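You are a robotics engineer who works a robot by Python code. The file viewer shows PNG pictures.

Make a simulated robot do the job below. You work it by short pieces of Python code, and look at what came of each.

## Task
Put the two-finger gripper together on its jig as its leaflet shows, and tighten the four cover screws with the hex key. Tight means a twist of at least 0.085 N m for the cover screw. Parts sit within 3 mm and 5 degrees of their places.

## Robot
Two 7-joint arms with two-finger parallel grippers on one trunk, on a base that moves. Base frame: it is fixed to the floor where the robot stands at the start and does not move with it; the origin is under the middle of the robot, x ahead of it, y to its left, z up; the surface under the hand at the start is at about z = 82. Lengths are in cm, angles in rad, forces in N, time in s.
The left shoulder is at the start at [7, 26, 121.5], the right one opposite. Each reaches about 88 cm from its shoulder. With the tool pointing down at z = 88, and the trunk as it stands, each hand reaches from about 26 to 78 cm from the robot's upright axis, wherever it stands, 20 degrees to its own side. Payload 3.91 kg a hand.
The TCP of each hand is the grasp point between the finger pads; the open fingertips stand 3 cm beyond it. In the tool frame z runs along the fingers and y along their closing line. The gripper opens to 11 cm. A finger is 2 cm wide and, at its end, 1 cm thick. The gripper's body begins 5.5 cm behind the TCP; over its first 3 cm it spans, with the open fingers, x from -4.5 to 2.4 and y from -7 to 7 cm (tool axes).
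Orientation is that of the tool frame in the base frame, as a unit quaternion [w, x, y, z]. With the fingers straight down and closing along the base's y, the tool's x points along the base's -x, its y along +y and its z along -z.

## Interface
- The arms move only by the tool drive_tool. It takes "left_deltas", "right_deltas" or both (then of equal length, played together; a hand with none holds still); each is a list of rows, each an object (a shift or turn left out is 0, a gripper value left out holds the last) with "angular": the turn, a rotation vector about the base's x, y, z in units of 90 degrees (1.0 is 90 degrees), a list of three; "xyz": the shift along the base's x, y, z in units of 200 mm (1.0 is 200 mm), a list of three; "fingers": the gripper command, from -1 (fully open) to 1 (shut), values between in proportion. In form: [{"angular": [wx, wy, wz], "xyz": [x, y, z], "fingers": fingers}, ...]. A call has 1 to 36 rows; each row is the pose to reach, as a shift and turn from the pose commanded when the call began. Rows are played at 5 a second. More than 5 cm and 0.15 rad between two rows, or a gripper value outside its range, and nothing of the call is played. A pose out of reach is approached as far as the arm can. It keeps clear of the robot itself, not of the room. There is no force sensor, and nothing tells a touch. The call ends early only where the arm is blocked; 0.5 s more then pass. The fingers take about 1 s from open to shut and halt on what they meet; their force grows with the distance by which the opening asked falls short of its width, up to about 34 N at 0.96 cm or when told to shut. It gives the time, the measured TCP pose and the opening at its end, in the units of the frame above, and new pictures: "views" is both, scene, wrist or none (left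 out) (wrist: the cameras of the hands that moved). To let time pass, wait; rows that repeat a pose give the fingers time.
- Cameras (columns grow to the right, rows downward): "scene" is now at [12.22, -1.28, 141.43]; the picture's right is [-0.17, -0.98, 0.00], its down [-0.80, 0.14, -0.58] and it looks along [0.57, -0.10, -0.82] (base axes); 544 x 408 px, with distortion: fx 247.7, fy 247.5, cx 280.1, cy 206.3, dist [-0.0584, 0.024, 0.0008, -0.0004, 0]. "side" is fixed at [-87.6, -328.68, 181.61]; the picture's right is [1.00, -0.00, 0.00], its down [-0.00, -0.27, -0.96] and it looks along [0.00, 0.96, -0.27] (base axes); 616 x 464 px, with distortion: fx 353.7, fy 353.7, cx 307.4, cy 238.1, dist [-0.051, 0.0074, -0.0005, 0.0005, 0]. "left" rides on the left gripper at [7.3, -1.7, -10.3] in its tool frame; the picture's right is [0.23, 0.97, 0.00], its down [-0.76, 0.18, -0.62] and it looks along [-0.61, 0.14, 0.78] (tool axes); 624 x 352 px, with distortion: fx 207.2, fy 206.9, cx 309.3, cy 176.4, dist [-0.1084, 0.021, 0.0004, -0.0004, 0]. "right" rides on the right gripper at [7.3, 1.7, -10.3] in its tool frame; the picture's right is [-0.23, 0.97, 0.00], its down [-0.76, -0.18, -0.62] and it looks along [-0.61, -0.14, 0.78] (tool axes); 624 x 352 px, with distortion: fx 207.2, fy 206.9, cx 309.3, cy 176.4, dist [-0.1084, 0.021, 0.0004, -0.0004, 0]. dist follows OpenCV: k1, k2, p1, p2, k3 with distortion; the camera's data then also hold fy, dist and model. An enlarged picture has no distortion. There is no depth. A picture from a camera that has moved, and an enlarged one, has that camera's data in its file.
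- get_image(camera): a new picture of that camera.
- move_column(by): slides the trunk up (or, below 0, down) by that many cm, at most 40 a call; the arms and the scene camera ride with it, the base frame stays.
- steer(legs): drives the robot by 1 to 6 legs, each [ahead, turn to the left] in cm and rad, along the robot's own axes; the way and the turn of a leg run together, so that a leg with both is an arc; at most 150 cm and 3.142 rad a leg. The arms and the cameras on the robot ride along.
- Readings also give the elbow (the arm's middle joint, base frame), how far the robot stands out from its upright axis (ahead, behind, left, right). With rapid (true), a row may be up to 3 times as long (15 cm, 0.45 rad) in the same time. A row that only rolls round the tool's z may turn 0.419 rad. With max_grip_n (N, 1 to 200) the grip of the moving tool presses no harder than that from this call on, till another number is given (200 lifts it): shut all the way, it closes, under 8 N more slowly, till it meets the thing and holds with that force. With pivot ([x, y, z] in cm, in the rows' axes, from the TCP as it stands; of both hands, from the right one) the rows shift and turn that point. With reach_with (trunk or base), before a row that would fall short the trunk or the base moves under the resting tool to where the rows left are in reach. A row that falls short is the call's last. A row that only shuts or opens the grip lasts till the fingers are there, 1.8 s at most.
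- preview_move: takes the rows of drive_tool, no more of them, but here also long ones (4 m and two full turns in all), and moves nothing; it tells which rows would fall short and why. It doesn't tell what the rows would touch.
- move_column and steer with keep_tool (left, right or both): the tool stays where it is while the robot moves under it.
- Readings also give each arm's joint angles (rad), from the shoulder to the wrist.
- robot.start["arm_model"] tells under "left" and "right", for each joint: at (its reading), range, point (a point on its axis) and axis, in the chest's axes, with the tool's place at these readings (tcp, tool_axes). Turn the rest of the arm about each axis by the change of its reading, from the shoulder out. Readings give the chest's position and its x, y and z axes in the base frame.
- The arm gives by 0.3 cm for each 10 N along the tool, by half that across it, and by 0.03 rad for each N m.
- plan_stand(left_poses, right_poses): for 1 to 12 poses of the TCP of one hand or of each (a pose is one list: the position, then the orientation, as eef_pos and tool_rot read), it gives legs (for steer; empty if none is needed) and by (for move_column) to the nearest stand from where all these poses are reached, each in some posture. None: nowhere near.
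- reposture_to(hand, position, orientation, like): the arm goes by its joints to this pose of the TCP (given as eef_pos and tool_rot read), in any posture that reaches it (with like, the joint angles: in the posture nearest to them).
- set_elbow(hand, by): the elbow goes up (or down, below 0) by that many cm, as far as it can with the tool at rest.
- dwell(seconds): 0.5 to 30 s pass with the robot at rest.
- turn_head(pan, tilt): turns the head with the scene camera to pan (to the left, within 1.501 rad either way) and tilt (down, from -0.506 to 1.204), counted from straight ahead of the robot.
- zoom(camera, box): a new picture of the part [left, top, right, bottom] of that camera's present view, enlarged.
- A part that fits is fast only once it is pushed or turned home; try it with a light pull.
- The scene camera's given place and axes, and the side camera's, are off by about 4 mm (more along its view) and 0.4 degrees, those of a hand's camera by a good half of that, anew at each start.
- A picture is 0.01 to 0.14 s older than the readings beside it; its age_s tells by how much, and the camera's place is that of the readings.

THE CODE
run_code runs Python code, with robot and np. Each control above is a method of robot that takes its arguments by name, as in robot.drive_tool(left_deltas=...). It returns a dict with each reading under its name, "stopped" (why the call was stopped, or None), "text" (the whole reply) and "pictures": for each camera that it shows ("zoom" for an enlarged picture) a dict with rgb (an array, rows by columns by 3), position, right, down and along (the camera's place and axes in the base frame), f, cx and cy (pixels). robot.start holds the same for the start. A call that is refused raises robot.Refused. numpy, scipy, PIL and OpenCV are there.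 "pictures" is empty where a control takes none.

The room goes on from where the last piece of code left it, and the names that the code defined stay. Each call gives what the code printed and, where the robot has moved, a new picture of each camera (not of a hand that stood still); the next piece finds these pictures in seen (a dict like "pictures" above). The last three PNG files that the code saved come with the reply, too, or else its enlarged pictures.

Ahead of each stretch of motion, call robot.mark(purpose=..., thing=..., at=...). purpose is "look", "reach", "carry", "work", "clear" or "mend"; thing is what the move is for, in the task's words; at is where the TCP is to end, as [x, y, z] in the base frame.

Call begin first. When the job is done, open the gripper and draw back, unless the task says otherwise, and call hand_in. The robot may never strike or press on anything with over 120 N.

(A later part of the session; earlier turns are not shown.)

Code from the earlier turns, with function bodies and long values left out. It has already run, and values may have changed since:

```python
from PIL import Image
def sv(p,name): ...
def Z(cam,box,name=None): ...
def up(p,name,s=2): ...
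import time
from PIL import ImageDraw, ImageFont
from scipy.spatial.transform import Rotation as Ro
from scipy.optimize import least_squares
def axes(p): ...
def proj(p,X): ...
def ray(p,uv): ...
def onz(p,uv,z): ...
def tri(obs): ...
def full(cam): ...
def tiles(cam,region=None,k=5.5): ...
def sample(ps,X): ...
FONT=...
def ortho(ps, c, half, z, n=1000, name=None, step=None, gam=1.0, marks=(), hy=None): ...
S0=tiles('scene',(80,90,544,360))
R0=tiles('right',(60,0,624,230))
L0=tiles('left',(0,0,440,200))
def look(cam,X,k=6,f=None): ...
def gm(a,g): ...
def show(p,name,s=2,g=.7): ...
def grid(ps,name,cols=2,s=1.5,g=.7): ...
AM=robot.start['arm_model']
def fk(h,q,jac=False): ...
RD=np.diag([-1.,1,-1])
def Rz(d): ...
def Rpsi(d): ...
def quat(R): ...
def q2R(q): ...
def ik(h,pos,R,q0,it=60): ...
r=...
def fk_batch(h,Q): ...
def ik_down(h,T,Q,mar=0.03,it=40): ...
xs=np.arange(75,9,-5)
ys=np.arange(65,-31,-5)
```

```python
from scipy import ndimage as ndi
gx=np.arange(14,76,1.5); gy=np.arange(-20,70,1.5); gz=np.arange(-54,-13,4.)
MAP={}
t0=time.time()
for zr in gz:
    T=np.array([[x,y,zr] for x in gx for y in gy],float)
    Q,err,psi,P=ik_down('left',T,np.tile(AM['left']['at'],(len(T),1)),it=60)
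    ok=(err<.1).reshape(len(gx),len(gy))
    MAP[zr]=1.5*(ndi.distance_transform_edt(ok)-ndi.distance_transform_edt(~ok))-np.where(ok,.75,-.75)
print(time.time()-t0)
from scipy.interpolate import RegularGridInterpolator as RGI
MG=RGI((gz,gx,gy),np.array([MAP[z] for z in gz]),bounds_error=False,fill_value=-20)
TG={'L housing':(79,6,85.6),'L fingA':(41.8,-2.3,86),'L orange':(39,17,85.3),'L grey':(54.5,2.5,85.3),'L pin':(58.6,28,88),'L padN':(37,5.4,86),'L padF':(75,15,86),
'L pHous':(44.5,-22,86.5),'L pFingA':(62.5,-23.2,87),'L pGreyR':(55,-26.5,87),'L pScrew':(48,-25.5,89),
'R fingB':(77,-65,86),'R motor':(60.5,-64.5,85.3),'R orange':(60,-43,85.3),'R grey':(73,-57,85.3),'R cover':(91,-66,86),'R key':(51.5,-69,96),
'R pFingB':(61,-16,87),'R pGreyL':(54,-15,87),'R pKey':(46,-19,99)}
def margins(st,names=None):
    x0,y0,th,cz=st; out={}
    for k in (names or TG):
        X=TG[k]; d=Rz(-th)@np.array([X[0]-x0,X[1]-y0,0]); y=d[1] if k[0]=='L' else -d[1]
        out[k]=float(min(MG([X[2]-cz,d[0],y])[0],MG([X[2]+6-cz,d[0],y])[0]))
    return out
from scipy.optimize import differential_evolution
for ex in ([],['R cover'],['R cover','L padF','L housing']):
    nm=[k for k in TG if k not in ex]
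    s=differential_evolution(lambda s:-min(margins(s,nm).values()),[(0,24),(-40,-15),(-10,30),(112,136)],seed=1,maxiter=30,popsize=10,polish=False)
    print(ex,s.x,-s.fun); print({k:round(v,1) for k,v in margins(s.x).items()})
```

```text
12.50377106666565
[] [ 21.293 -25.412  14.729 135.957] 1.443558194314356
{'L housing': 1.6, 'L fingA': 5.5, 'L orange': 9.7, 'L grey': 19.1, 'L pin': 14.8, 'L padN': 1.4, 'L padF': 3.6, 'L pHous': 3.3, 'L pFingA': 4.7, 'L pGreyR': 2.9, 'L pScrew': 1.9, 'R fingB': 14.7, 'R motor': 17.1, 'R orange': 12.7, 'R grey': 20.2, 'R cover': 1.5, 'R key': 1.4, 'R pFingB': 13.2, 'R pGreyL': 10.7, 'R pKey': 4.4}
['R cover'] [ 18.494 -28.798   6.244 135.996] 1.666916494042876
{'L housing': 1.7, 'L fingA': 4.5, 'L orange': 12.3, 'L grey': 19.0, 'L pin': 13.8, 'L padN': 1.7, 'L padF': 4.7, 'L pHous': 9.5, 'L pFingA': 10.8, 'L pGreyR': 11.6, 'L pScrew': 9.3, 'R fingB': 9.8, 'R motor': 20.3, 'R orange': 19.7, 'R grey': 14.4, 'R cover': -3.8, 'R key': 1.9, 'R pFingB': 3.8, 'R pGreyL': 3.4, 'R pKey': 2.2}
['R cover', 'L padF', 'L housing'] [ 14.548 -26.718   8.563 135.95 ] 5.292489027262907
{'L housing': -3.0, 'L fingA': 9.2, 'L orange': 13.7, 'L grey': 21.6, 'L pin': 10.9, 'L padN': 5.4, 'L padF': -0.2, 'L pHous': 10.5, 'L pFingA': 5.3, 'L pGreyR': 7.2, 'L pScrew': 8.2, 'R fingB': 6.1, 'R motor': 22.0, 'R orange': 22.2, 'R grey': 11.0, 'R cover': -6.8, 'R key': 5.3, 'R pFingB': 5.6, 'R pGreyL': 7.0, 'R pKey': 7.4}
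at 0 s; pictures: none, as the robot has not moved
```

```python
for st in [(10.7,-28.3,10,121.5),(10.7,-28.3,10,127),(21.5,-26.4,10,121.5),(21.5,-26.4,10,127),(11,-29,12,127),(22.7,-26.5,12,127)]:
    print(st,{k:round(v,1) for k,v in margins(st).items()})
FR0=tiles('right',(140,100,500,260),k=6); FL0=tiles('left',(100,95,500,270),k=6)
# nominal mounts in the tool frame
def nominal(h):
    s=1 if h=='right' else -1
    p=robot.start['pictures'][h]; R=q2R(robot.start[h+'_tool_rot'])
    return np.array([7.3,1.7*s,-10.3]), axes(p)@R
for h in('left','right'):
    print(h,nominal(h)[1], repr(axes(robot.start['pictures'][h]).tolist()))
grid([Z('right',[165,140,269,235]),Z('right',[370,105,474,200])],'a.png',cols=1,s=1.8)
show(Z('right',[190,145,260,185]),'b.png',s=2)
show(Z('right',[370,110,440,150]),'c.png',s=2)
```

```text
(10.7, -28.3, 10, 121.5) {'L housing': -3.0, 'L fingA': 1.6, 'L orange': 4.7, 'L grey': 14.4, 'L pin': 9.4, 'L padN': -2.6, 'L padF': -0.6, 'L pHous': 10.4, 'L pFingA': 5.9, 'L pGreyR': 7.3, 'L pScrew': 9.3, 'R fingB': 7.1, 'R motor': 12.9, 'R orange': 11.9, 'R grey': 12.2, 'R cover': -5.9, 'R key': -0.7, 'R pFingB': 6.6, 'R pGreyL': 7.5, 'R pKey': 10.1}
(10.7, -28.3, 10, 127) {'L housing': -4.2, 'L fingA': 4.6, 'L orange': 7.7, 'L grey': 17.9, 'L pin': 8.5, 'L padN': 1.1, 'L padF': -1.7, 'L pHous': 11.3, 'L pFingA': 4.6, 'L pGreyR': 6.9, 'L pScrew': 9.3, 'R fingB': 6.2, 'R motor': 16.0, 'R orange': 15.4, 'R grey': 11.0, 'R cover': -6.9, 'R key': 2.0, 'R pFingB': 5.1, 'R pGreyL': 6.8, 'R pKey': 9.7}
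(21.5, -26.4, 10, 121.5) {'L housing': 8.0, 'L fingA': -8.3, 'L orange': -4.5, 'L grey': 3.4, 'L pin': 13.9, 'L padN': -12.7, 'L padF': 10.3, 'L pHous': 2.6, 'L pFingA': 9.3, 'L pGreyR': 5.6, 'L pScrew': 3.6, 'R fingB': 16.4, 'R motor': 3.3, 'R orange': 0.9, 'R grey': 13.2, 'R cover': 3.3, 'R key': -8.9, 'R pFingB': 9.9, 'R pGreyL': 6.4, 'R pKey': 4.2}
(21.5, -26.4, 10, 127) {'L housing': 6.7, 'L fingA': -5.5, 'L orange': -1.2, 'L grey': 7.0, 'L pin': 17.8, 'L padN': -9.7, 'L padF': 9.2, 'L pHous': 2.9, 'L pFingA': 9.3, 'L pGreyR': 5.6, 'L pScrew': 3.6, 'R fingB': 16.0, 'R motor': 6.5, 'R orange': 4.6, 'R grey': 16.2, 'R cover': 2.4, 'R key': -6.7, 'R pFingB': 9.9, 'R pGreyL': 6.4, 'R pKey': 3.3}
(11, -29, 12, 127) {'L housing': -4.8, 'L fingA': 5.2, 'L orange': 8.5, 'L grey': 18.4, 'L pin': 7.8, 'L padN': 1.8, 'L padF': -2.6, 'L pHous': 10.9, 'L pFingA': 4.0, 'L pGreyR': 6.3, 'L pScrew': 8.7, 'R fingB': 7.3, 'R motor': 14.8, 'R orange': 14.4, 'R grey': 12.3, 'R cover': -5.8, 'R key': 0.5, 'R pFingB': 6.0, 'R pGreyL': 7.5, 'R pKey': 10.1}
(22.7, -26.5, 12, 127) {'L housing': 7.1, 'L fingA': -5.7, 'L orange': -1.4, 'L grey': 6.8, 'L pin': 18.1, 'L padN': -9.9, 'L padF': 9.3, 'L pHous': 1.7, 'L pFingA': 8.2, 'L pGreyR': 4.2, 'L pScrew': 2.2, 'R fingB': 17.9, 'R motor': 4.4, 'R orange': 2.5, 'R grey': 14.3, 'R cover': 4.4, 'R key': -8.1, 'R pFingB': 10.9, 'R pGreyL': 6.6, 'R pKey': 2.7}
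left [[ 0.227  0.974  0.003]
 [-0.761  0.179 -0.624]
 [-0.608  0.14   0.782]] [[-0.2272, 0.9739, -0.0004], [0.7621, 0.1781, 0.6224], [0.6062, 0.1411, -0.7826]]
right [[-0.228  0.974  0.   ]
 [-0.762 -0.178 -0.622]
 [-0.606 -0.142  0.783]] [[0.2279, 0.9737, -0.0001], [0.7624, -0.1784, 0.622], [0.6057, -0.1418, -0.783]]
at 0 s; pictures: a.png, b.png, c.png
```

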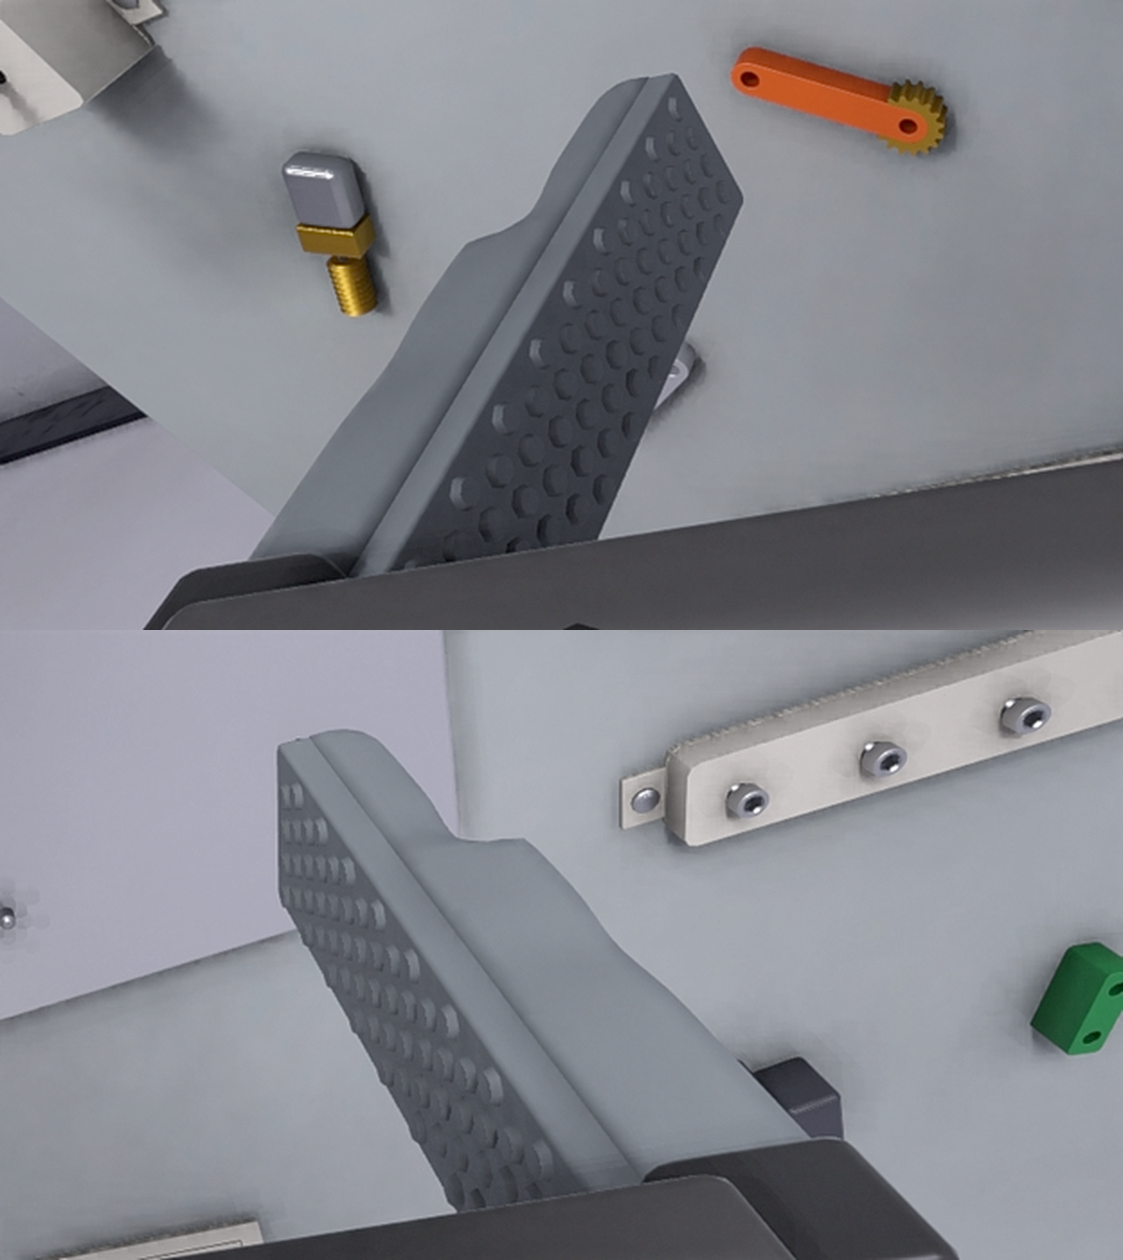

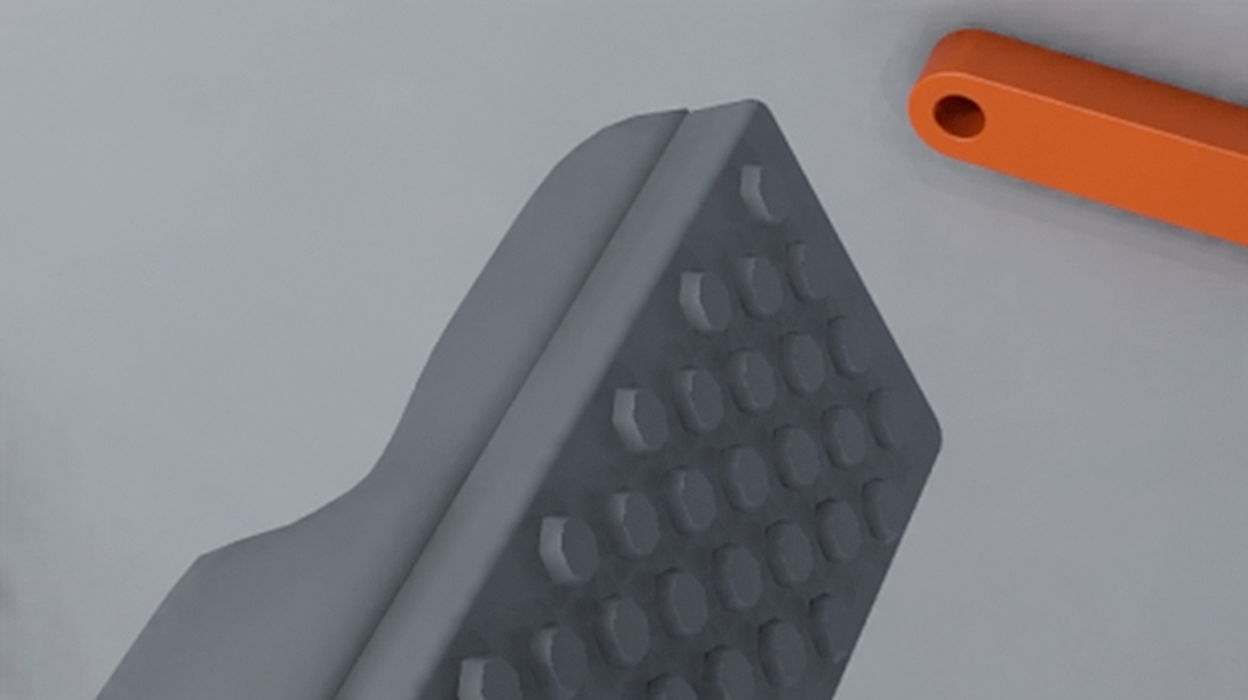

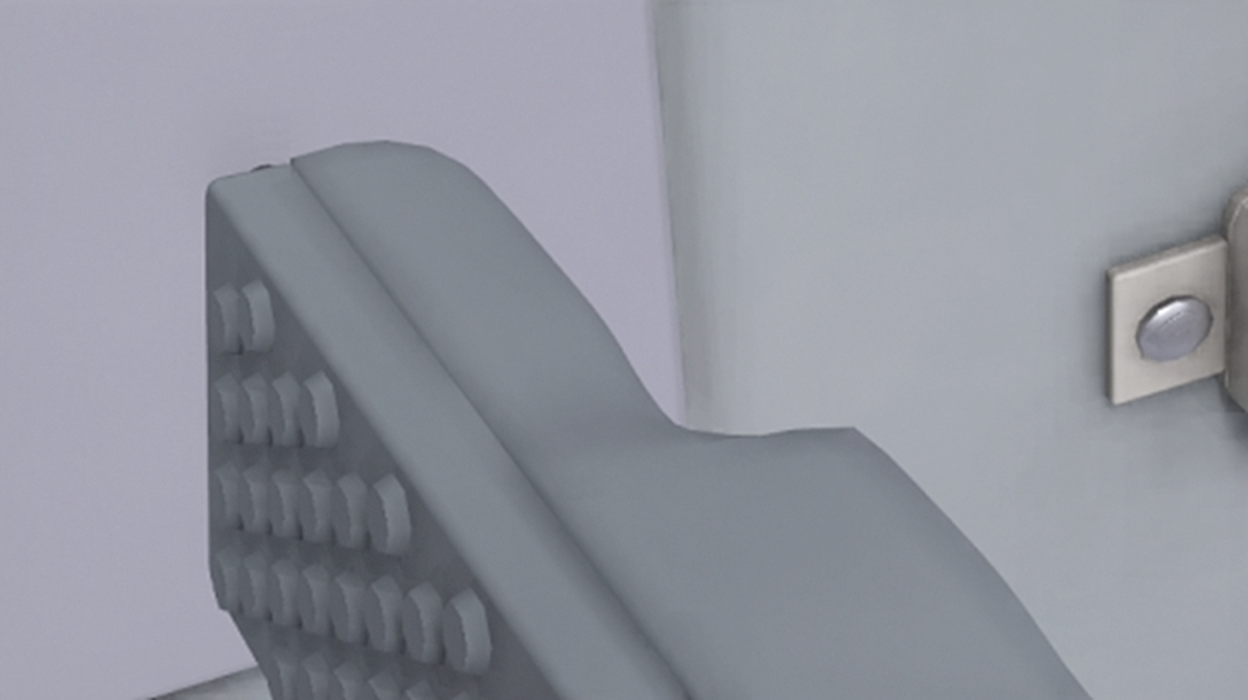

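```python
def orth(M):
    U,_,Vt=np.linalg.svd(M); return U@Vt
A_R=orth(np.array([[-0.2275,0.9738,0],[-0.7622,-0.1781,-0.6223],[-0.6060,-0.1416,0.7828]]))
A_L=orth(np.array([[0.2275,0.9738,0],[-0.7622,0.1781,-0.6223],[-0.6060,0.1416,0.7828]]))
NOM={'right':(np.array([7.28,1.70,-10.28]),A_R),'left':(np.array([7.28,-1.70,-10.28]),A_L)}
MNT={h:np.zeros(6) for h in NOM}   # correction: shift (cm), rotvec (rad), in tool axes
def mount(h,m=None):
    m=MNT[h] if m is None else m
    return NOM[h][0]+m[:3], NOM[h][1]@Ro.from_rotvec(m[3:]).as_matrix().T
def setcam(p,pos,A):
    q=dict(p); q['position']=np.array(pos,float); q['right'],q['down'],q['along']=A; return q
def intool(p,h,m=None):
    if isinstance(p,list): return [intool(x,h,m) for x in p]
    return setcam(p,*mount(h,m))
def plane(ps,o,eu,ev,ur,vr,s=100,step=None,g=.7):
    # generic rectified view: columns along eu, rows along ev
    us=ur[0]+(np.arange(int((ur[1]-ur[0])*s))+.5)/s; vs=vr[0]+(np.arange(int((vr[1]-vr[0])*s))+.5)/s
    X=np.array(o,float)+us[None,:,None]*np.array(eu,float)+vs[:,None,None]*np.array(ev,float)
    I=Image.fromarray(gm(sample(ps,X),g)); D=ImageDraw.Draw(I,'RGBA')
    if step:
        for u in np.arange(np.ceil(ur[0]/step)*step,ur[1],step):
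            q=(u-ur[0])*s-.5; D.line([q,0,q,I.height],fill=(255,255,0,70)); D.text((q+2,2),'%g'%round(u,2),fill=(255,255,0,255),font=FONT)
        for v in np.arange(np.ceil(vr[0]/step)*step,vr[1],step):
            q=(v-vr[0])*s-.5; D.line([0,q,I.width,q],fill=(255,255,0,70)); D.text((2,q),'%g'%round(v,2),fill=(255,255,0,255),font=FONT)
    return I
def padviews():
    return [plane(intool(F,h),[0,y,0],[1,0,0],[0,0,1],(-2,2),(-3,4),s=110,step=.5) for F,h in((FL0,'left'),(FR0,'right')) for y in(-5.5,5.5)]
grid(padviews(),'a.png',cols=4,s=1)
```

```text
at 0 s; pictures: a.png
```

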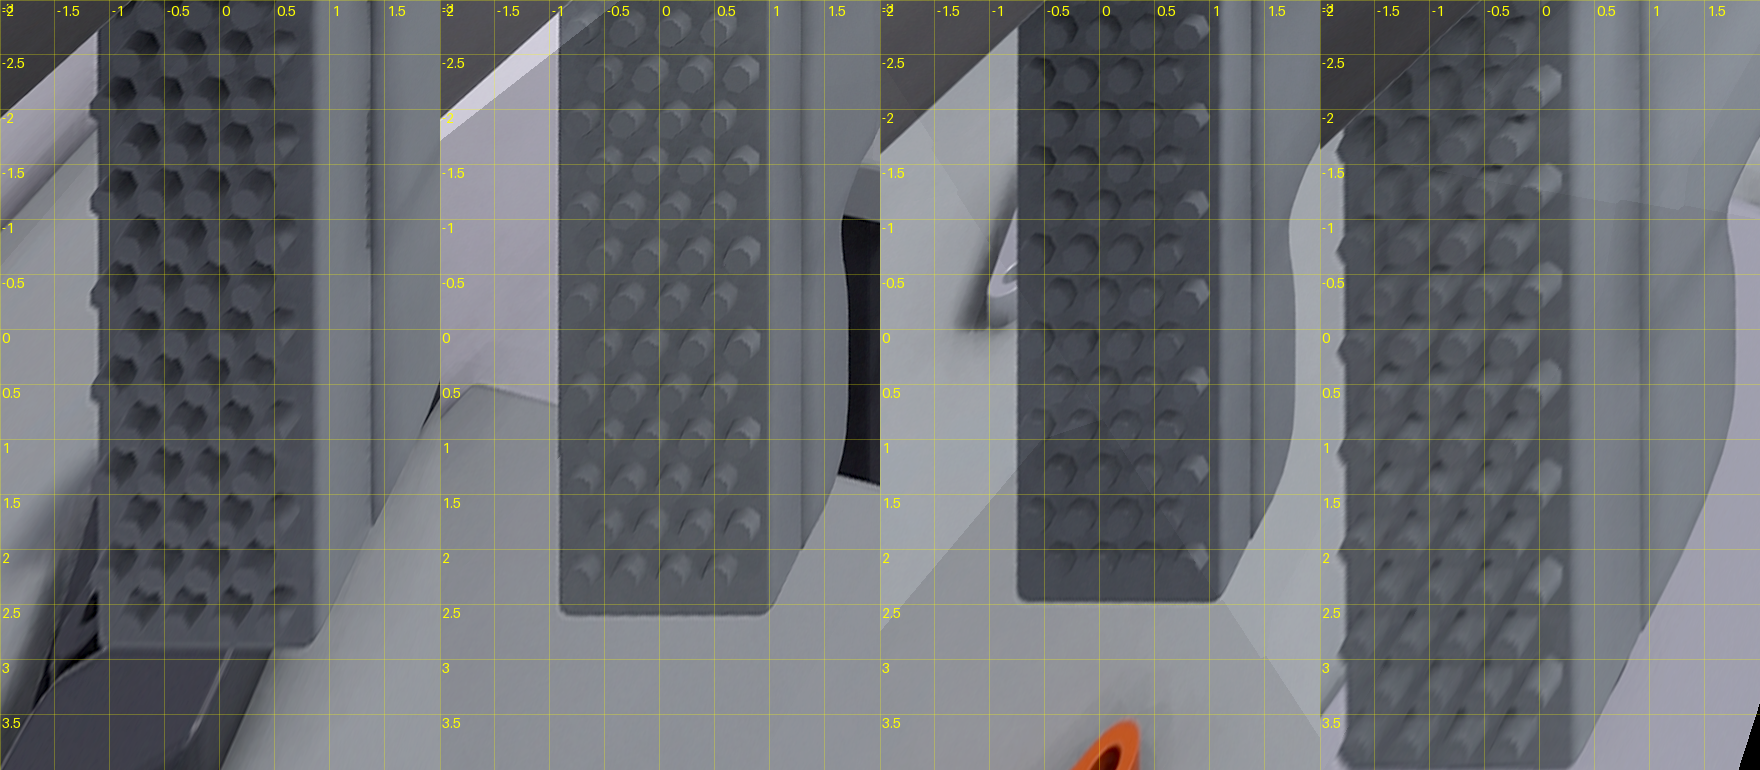

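```python
PADOBS=[] # (hand, direction in the camera frame, sign y, sign x, opening)
def addpad(h,y,x0,x1,zt,op,m=None):
    pos,A=mount(h,m)
    for x,sx in((x0,-1),(x1,1)):
        d=A@(np.array([x,y,zt])-pos); PADOBS.append((h,d/np.linalg.norm(d),np.sign(y),sx,op))
z6=np.zeros(6)
addpad('left',-5.5,-1.10,0.85,2.90,11,z6); addpad('left',5.5,-0.915,1.00,2.61,11,z6)
addpad('right',-5.5,-0.755,1.10,2.485,11,z6); addpad('right',5.5,-1.80,0.32,4.0,11,z6)
def padres(M,g):
    o=[]
    for h,d,sy,sx,op in PADOBS:
        pos,A=mount(h,M[h]); v=A@(np.array([sx*g[0],sy*(op/2+g[1]),g[2]])-pos)
        o+=list((v[:2]/v[2]-d[:2]/d[2])/0.0008)
    return o+[(g[0]-1)/.1,(g[1]-.04)/.05,(g[2]-3)/.06]
def f(x):
    M={'left':x[:6],'right':x[6:12]}
    return np.r_[padres(M,x[12:]),x[:3]/.2,x[3:6]/.003,x[6:9]/.2,x[9:12]/.003]
s=least_squares(f,np.r_[np.zeros(12),1,.04,3]); print(s.x, s.fun)
MNT['left']=s.x[:6]; MNT['right']=s.x[6:12]; PADG=s.x[12:]
def circ(ps,c,r,z,pol=0,w=None,arc=None,it=3,fixr=False,s=None):
    # fits a circle on the level z; pol +1: brighter outside, -1: darker outside, 0: any
    c=np.array(c[:2],float); w=w or .4*r
    a=np.radians(np.linspace(*(arc or (0,360)),90,endpoint=False)); u=np.c_[np.cos(a),np.sin(a)]
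    for k in range(it):
        rr=np.linspace(r-w,r+w,61); X=np.zeros((len(a),len(rr),3)); X[...,:2]=c+u[:,None]*rr[None,:,None]; X[...,2]=z
        im=ndi.gaussian_filter(sample(ps,X).astype(float),(1,(s or .012)/(rr[1]-rr[0]),0),mode='nearest'); g=np.gradient(im,axis=1)
        g=np.linalg.norm(g,axis=2) if pol==0 else pol*g.sum(2)
        j=g[:,2:-2].argmax(1)+2; wt=np.sqrt(np.clip(g[np.arange(len(a)),j]/np.median(g[np.arange(len(a)),j]),0.01,1.3))
        pts=c+u*rr[j][:,None]
        o=least_squares(lambda x:np.r_[wt*(np.linalg.norm(pts-x[:2],axis=1)-x[2]),(x[2]-r)*(100 if fixr else 0.01)],[*c,r],loss='cauchy',f_scale=.012)
        c=o.x[:2]; r=o.x[2]; w=max(w*.55,.05)
    return np.array([c[0],c[1],z,r,np.median(np.abs(o.fun[:-1]))])
def rawtool(p,h):
    R=orth(axes(p).T@NOM[h][1]); return p['position']-R@NOM[h][0],R
def fix(p,h):
    if isinstance(p,list): return [fix(x,h) for x in p]
    t,R=rawtool(p,h); pos,A=mount(h); return setcam(p,t+R@pos,A@R.T)
L0c=fix(L0,'left'); R0c=fix(R0,'right')
pts={'boltFR':(65.8,-28.6,82.9),'boltFL':(63.3,-9.9,82.9),'rackR':(62.6,-2.4,82.4),'rackL':(58,30.2,82.4),'grey1':(55.5,5.5,83.2),'grey2':(53.7,-.1,83.2),'padF1':(75.7,14.8,84.2),'padF2':(73.5,14.9,84.2)}
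ims=[]
for V in (S0,R0c,L0c):
    for k,X in pts.items(): ims.append(ortho(V,X,1.6,X[2],n=224,step=1,gam=.8))
grid(ims,'a.png',cols=8,s=1)
```

```text
[ 0.063 -0.058  0.195  0.     0.     0.001  0.167  0.29  -0.059  0.002  0.001 -0.004  0.974  0.034  2.988] [ 0.134  0.54   0.044 -0.549 -0.164  0.207 -0.047 -0.19  -0.15   0.697  0.09  -0.056 -0.274 -1.325  0.365  0.65  -0.261 -0.119 -0.203  0.317 -0.289  0.975
  0.098  0.006  0.183  0.834  1.45  -0.297  0.68   0.292 -1.251]
at 0 s; pictures: a.png
```

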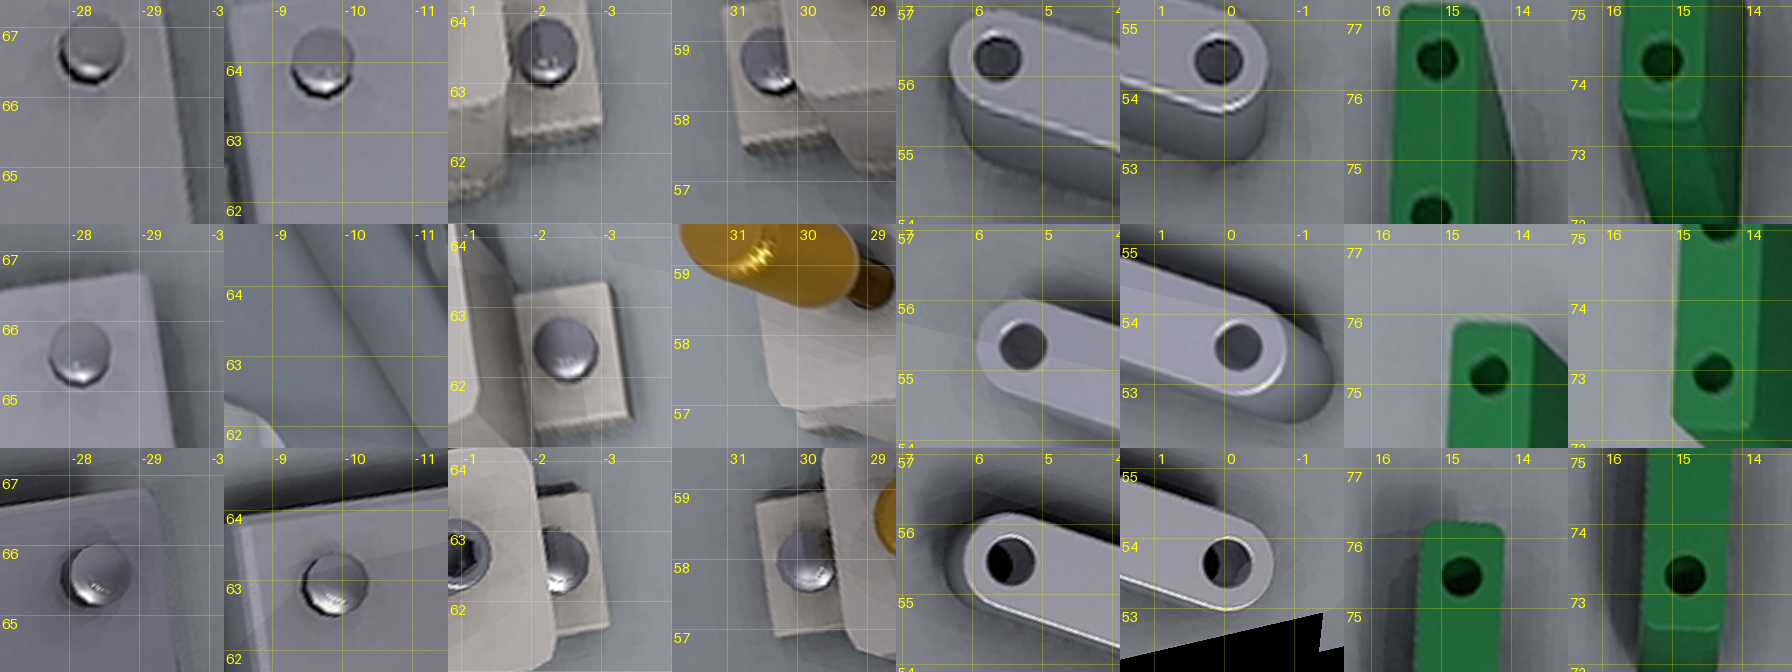

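```python
MNT['scene']=np.zeros(6)
V={}; OBS={}; LM={}; PRI={}
def addview(name,cam,pics,rd=None):
    V[name]=dict(cam=cam,pics=pics,n=np.zeros(6),rd=rd,pos=pics[0]['position'].copy(),A=orth(axes(pics[0])))
def vtool(v,n=None):
    n=v['n'] if n is None else n; h=v['cam']
    R=v['A'].T@NOM[h][1]; t=v['pos']-R@NOM[h][0]
    return t+n[:3], Ro.from_rotvec(n[3:]).as_matrix()@R
def vpose(v,M=None,n=None):
    M=M or MNT; n=v['n'] if n is None else n; h=v['cam']
    if h=='scene':
        m=M[h]; return v['pos']+m[:3]@v['A']+n[:3], Ro.from_rotvec(m[3:]).as_matrix().T@v['A']@Ro.from_rotvec(n[3:]).as_matrix().T
    t,R=vtool(v,n); pos,A=mount(h,M[h]); return t+R@pos,A@R.T
def P(name):
    pos,A=vpose(V[name]); return [setcam(p,pos,A) for p in V[name]['pics']]
def addobs(vn,ln,X,sig=None):
    pos,A=vpose(V[vn]); c=A@(np.array(X[:3])-pos)
    OBS[(vn,ln)]=(c[:2]/c[2], sig or 0.0004)
    if ln not in LM: LM[ln]=np.array(X[:3],float)
def thumb(ps,o,half=.9,n=180,lab=''):
    I=ortho(ps,o,half,o[2],n=n,gam=.65,marks=[(o[0],o[1],o[3]),(o[0],o[1],.01)]); ImageDraw.Draw(I).text((2,2),lab,fill=(255,255,0),font=FONT); return I
def meas(vn,items,name='a.png',add=True,half=.9,n=180,cols=10,pr=True):
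    ps=P(vn); ims=[]; out={}
    for ln,it in items.items():
        X,r,pol=it[:3]; kw=it[3] if len(it)>3 else {}
        o=circ(ps,X,r,X[2],pol,**kw); out[ln]=o; ims.append(thumb(ps,o,half,n,vn+' '+ln))
        if add: addobs(vn,ln,o)
        if pr: print(vn,ln,o)
    if name: grid(ims,name,cols=min(cols,len(ims)),s=1)
    return out,ims
from scipy.sparse import lil_matrix
EXTRA=[]   # functions of the landmark dict giving residual lists
def BA(pr=True):
    vs=[v for v in V if any(k[0]==v for k in OBS)]; ls=[l for l in LM if any(k[1]==l for k in OBS)]
    cams=['left','right','scene']
    x0=np.r_[np.concatenate([MNT[c] for c in cams]),PADG,np.concatenate([V[v]['n'] for v in vs]),np.concatenate([LM[l] for l in ls])]
    keys=list(OBS); vi=np.array([vs.index(k[0]) for k in keys]); li=np.array([ls.index(k[1]) for k in keys])
    uv=np.array([OBS[k][0] for k in keys]); sg=np.array([OBS[k][1] for k in keys])
    sn=np.array([V[v].get('sig',[.05]*3+[.0015]*3) for v in vs]); L0_=np.array([LM[l] for l in ls])
    def un(x):
        return {c:x[6*i:6*i+6] for i,c in enumerate(cams)},x[18:21],x[21:21+6*len(vs)].reshape(-1,6),x[21+6*len(vs):].reshape(-1,3)
    def f(x):
        M,g,N,L=un(x); ps=[vpose(V[v],M,N[i]) for i,v in enumerate(vs)]
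        pos=np.array([p[0] for p in ps]); A=np.array([p[1] for p in ps])
        c=np.einsum('nij,nj->ni',A[vi],L[li]-pos[vi]); r=((c[:,:2]/c[:,2:]-uv)/sg[:,None]).ravel()
        d={l:L[i] for i,l in enumerate(ls)}; ex=[]
        for e in EXTRA: ex+=list(e(d))
        return np.r_[r,padres(M,g),M['left']/([.2]*3+[.003]*3),M['right']/([.2]*3+[.003]*3),M['scene']/([.4,.4,.7]+[.006]*3),(N/sn).ravel(),((L-L0_)/3).ravel(),ex]
    s=least_squares(f,x0,x_scale='jac',max_nfev=12)
    M,g,N,L=un(s.x); MNT.update({c:M[c].copy() for c in M}); PADG[:]=g
    for i,v in enumerate(vs): V[v]['n']=N[i].copy()
    for i,l in enumerate(ls): LM[l]=L[i].copy()
    r=s.fun[:2*len(keys)].reshape(-1,2)
    if pr:
        print('rms',r.std(),'worst',[(keys[i],r[i].round(1)) for i in np.argsort(-np.abs(r).max(1))[:4]])
        for c in cams: print(c,MNT[c][:3],np.degrees(MNT[c][3:]))
        print('pad',PADG)
    return s
addview('S0','scene',S0); addview('R0','right',R0); addview('L0','left',L0)
def est(vn,xy82,z):   # from a place read on the z=82 map made with the raw camera
    p=V[vn]['pics'][0]; A=axes(p); c=A@(np.array([*xy82,82.])-p['position']); pos,A2=vpose(V[vn]); d=A2.T@c
    return pos+d*(z-pos[2])/d[2]
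it={'S0':{'bFR':((67.45,-28.7),82.9,.43,0),'bFL':((64.7,-9.85),82.9,.43,0),'bNL':((42.2,-13.15),82.9,.43,0),'bNR':((44.95,-32),82.9,.43,0),'rackR':((63.7,-2.25),82.4,.43,0),'keyB':((51.6,-66.85),82.4,.43,0),
 'gA1':((57.1,5.75),83.2,.33,1),'gA2':((55.25,.08),83.2,.33,1),'pF1':((78.85,15.65),84.2,.28,1),'pF2':((76.55,15.75),84.2,.28,1),'oB1':((63.2,-41.85),83.5,.33,1),'oB2':((59.95,-46.8),83.5,.33,1),'fAd1':((39.45,-5.05),82.6,.32,1)},
'R0':{'bFR':((66.25,-28.55),82.9,.43,0),'bNL':((41.35,-12.95),82.9,.43,0),'bNR':((44,-31.7),82.9,.43,0),'rackR':((62.85,-2.6),82.4,.43,0),'keyB':((50.6,-66.4),82.4,.43,0),
 'gA1':((56.15,5.9),83.2,.33,1),'gA2':((54.25,.28),83.2,.33,1),'pF1':((77.6,16.25),84.2,.28,1),'pF2':((75.3,16.35),84.2,.28,1),'oB1':((61.95,-41.5),83.5,.33,1),'oB2':((58.7,-46.45),83.5,.33,1),'fAd1':((38.75,-4.95),82.6,.32,1)},
'L0':{'bFR':((65.9,-29.45),82.9,.43,0),'bFL':((63.2,-10.5),82.9,.43,0),'gA1':((55.55,5.12),83.2,.33,1),'gA2':((53.68,-.55),83.2,.33,1),'pF1':((76.7,14.62),84.2,.28,1),'pF2':((74.4,14.72),84.2,.28,1)}}
ims=[]
for vn in it:
    o,i=meas(vn,{k:(est(vn,a[0],a[1]),a[2],a[3]) for k,a in it[vn].items()},name=None,pr=False); ims+=i
grid(ims,'a.png',cols=10,s=1)
BA(); 
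for l in LM: print(l,LM[l])
```

```text
rms 0.25682677792863606 worst [(('S0', 'bFR'), array([ 0.4, -1.2])), (('R0', 'bFR'), array([ 0. , -0.8])), (('S0', 'oB2'), array([0.5, 0.3])), (('S0', 'keyB'), array([-0.5,  0.2]))]
left [ 0.061 -0.121  0.197] [-0.169 -0.008 -0.077]
right [ 0.185  0.292 -0.066] [ 0.114 -0.012 -0.204]
scene [-0.027  0.407  0.265] [-0.218  0.138  0.035]
pad [0.974 0.036 2.98 ]
bFR [ 65.693 -28.159  82.853]
bFL [63.03  -9.731 82.899]
bNL [ 41.121 -12.907  82.893]
bNR [ 43.792 -31.319  82.885]
rackR [62.651 -2.306 82.212]
keyB [ 50.593 -66.102  82.22 ]
gA1 [55.533  5.515 82.953]
gA2 [53.71   0.002 82.946]
pF1 [75.696 14.849 83.768]
pF2 [73.495 14.949 83.769]
oB1 [ 61.459 -40.891  82.894]
oB2 [ 58.243 -45.727  82.937]
fAd1 [38.577 -4.951 82.568]
at 0 s; pictures: a.png
```

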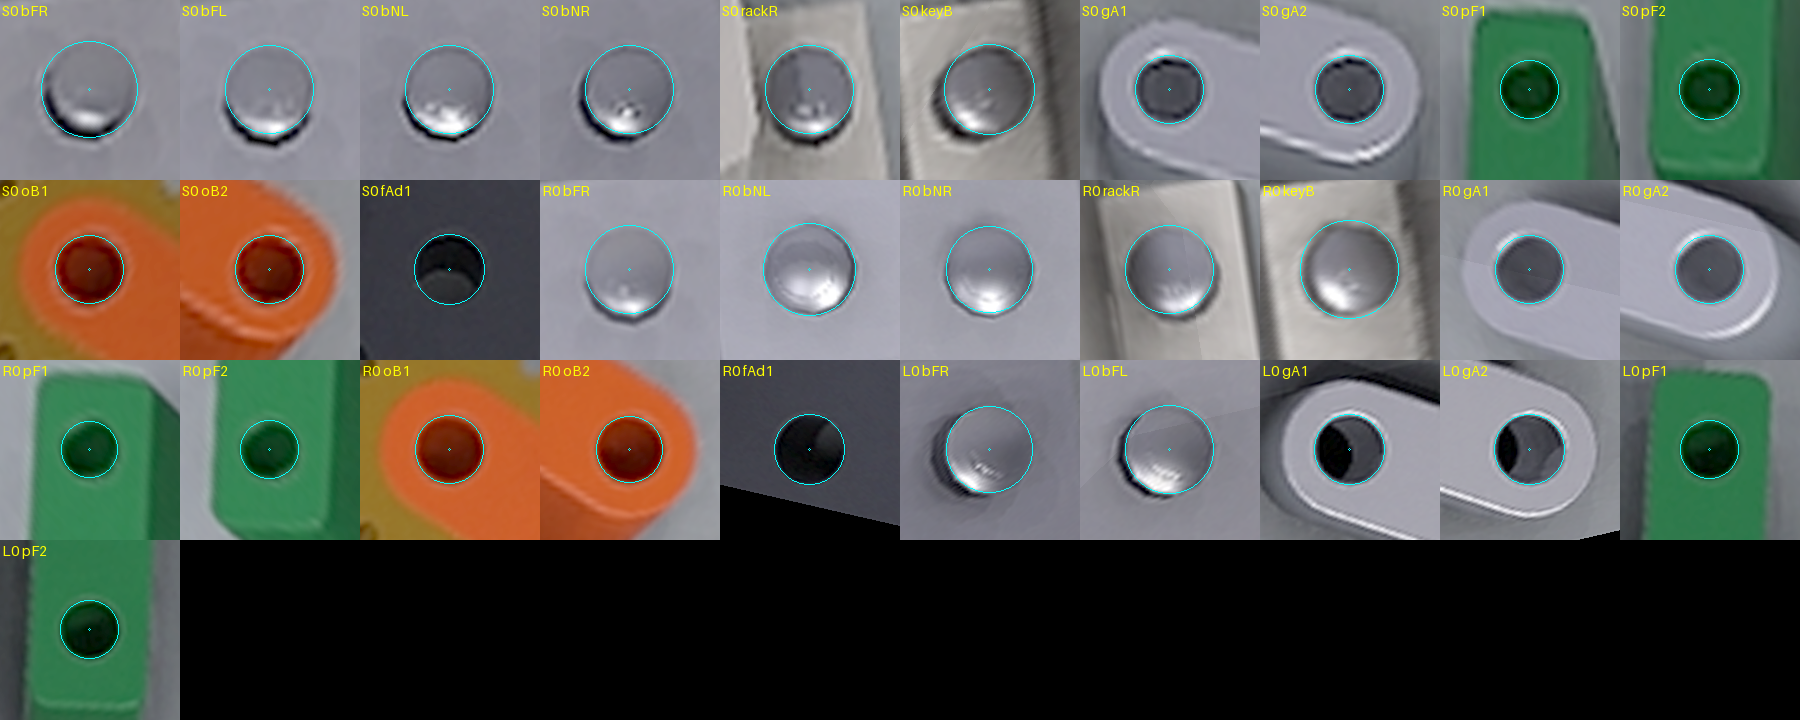

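```python
JC=np.mean([LM[k] for k in('bFR','bFL','bNL','bNR')],0); JA=8.23; print(JC)
def J2W(u,v,z=0): return np.array([*(JC[:2]+Rz(JA)[:2,:2]@np.array([u,v])),z])
def W2J(X): return np.r_[Rz(-JA)[:2,:2]@(np.array(X[:2])-JC[:2]),X[2] if len(X)>2 else 0]
D0={'dHL':(48.6,-18.5),'dHR':(49.4,-24.0),'dL1':(57.7,-14.2),'dL2':(60.4,-14.4),'dR1':(59.3,-25.5),'dR2':(61.9,-24.5)}
ims=[]
for vn in('S0','R0','L0'):
    for k,X in D0.items(): ims.append(ortho(P(vn),X,1.2,82.75,n=300,step=.5,gam=.8))
grid(ims,'a.png',cols=6,s=1)
grid([ortho(P('S0'),(79,1),7,82.55,n=900,step=1,gam=.5),ortho(P('L0'),(79,1),7,82.55,n=900,step=1,gam=.5)],'b.png',s=1)
grid([ortho(P('S0'),(40,-4),5.5,82.55,n=900,step=1,gam=.5),ortho(P('R0'),(40,-4),5.5,82.55,n=900,step=1,gam=.5)],'c.png',s=1)
```

```text
[ 53.409 -20.529  82.883]
at 0 s; pictures: a.png, b.png, c.png
```

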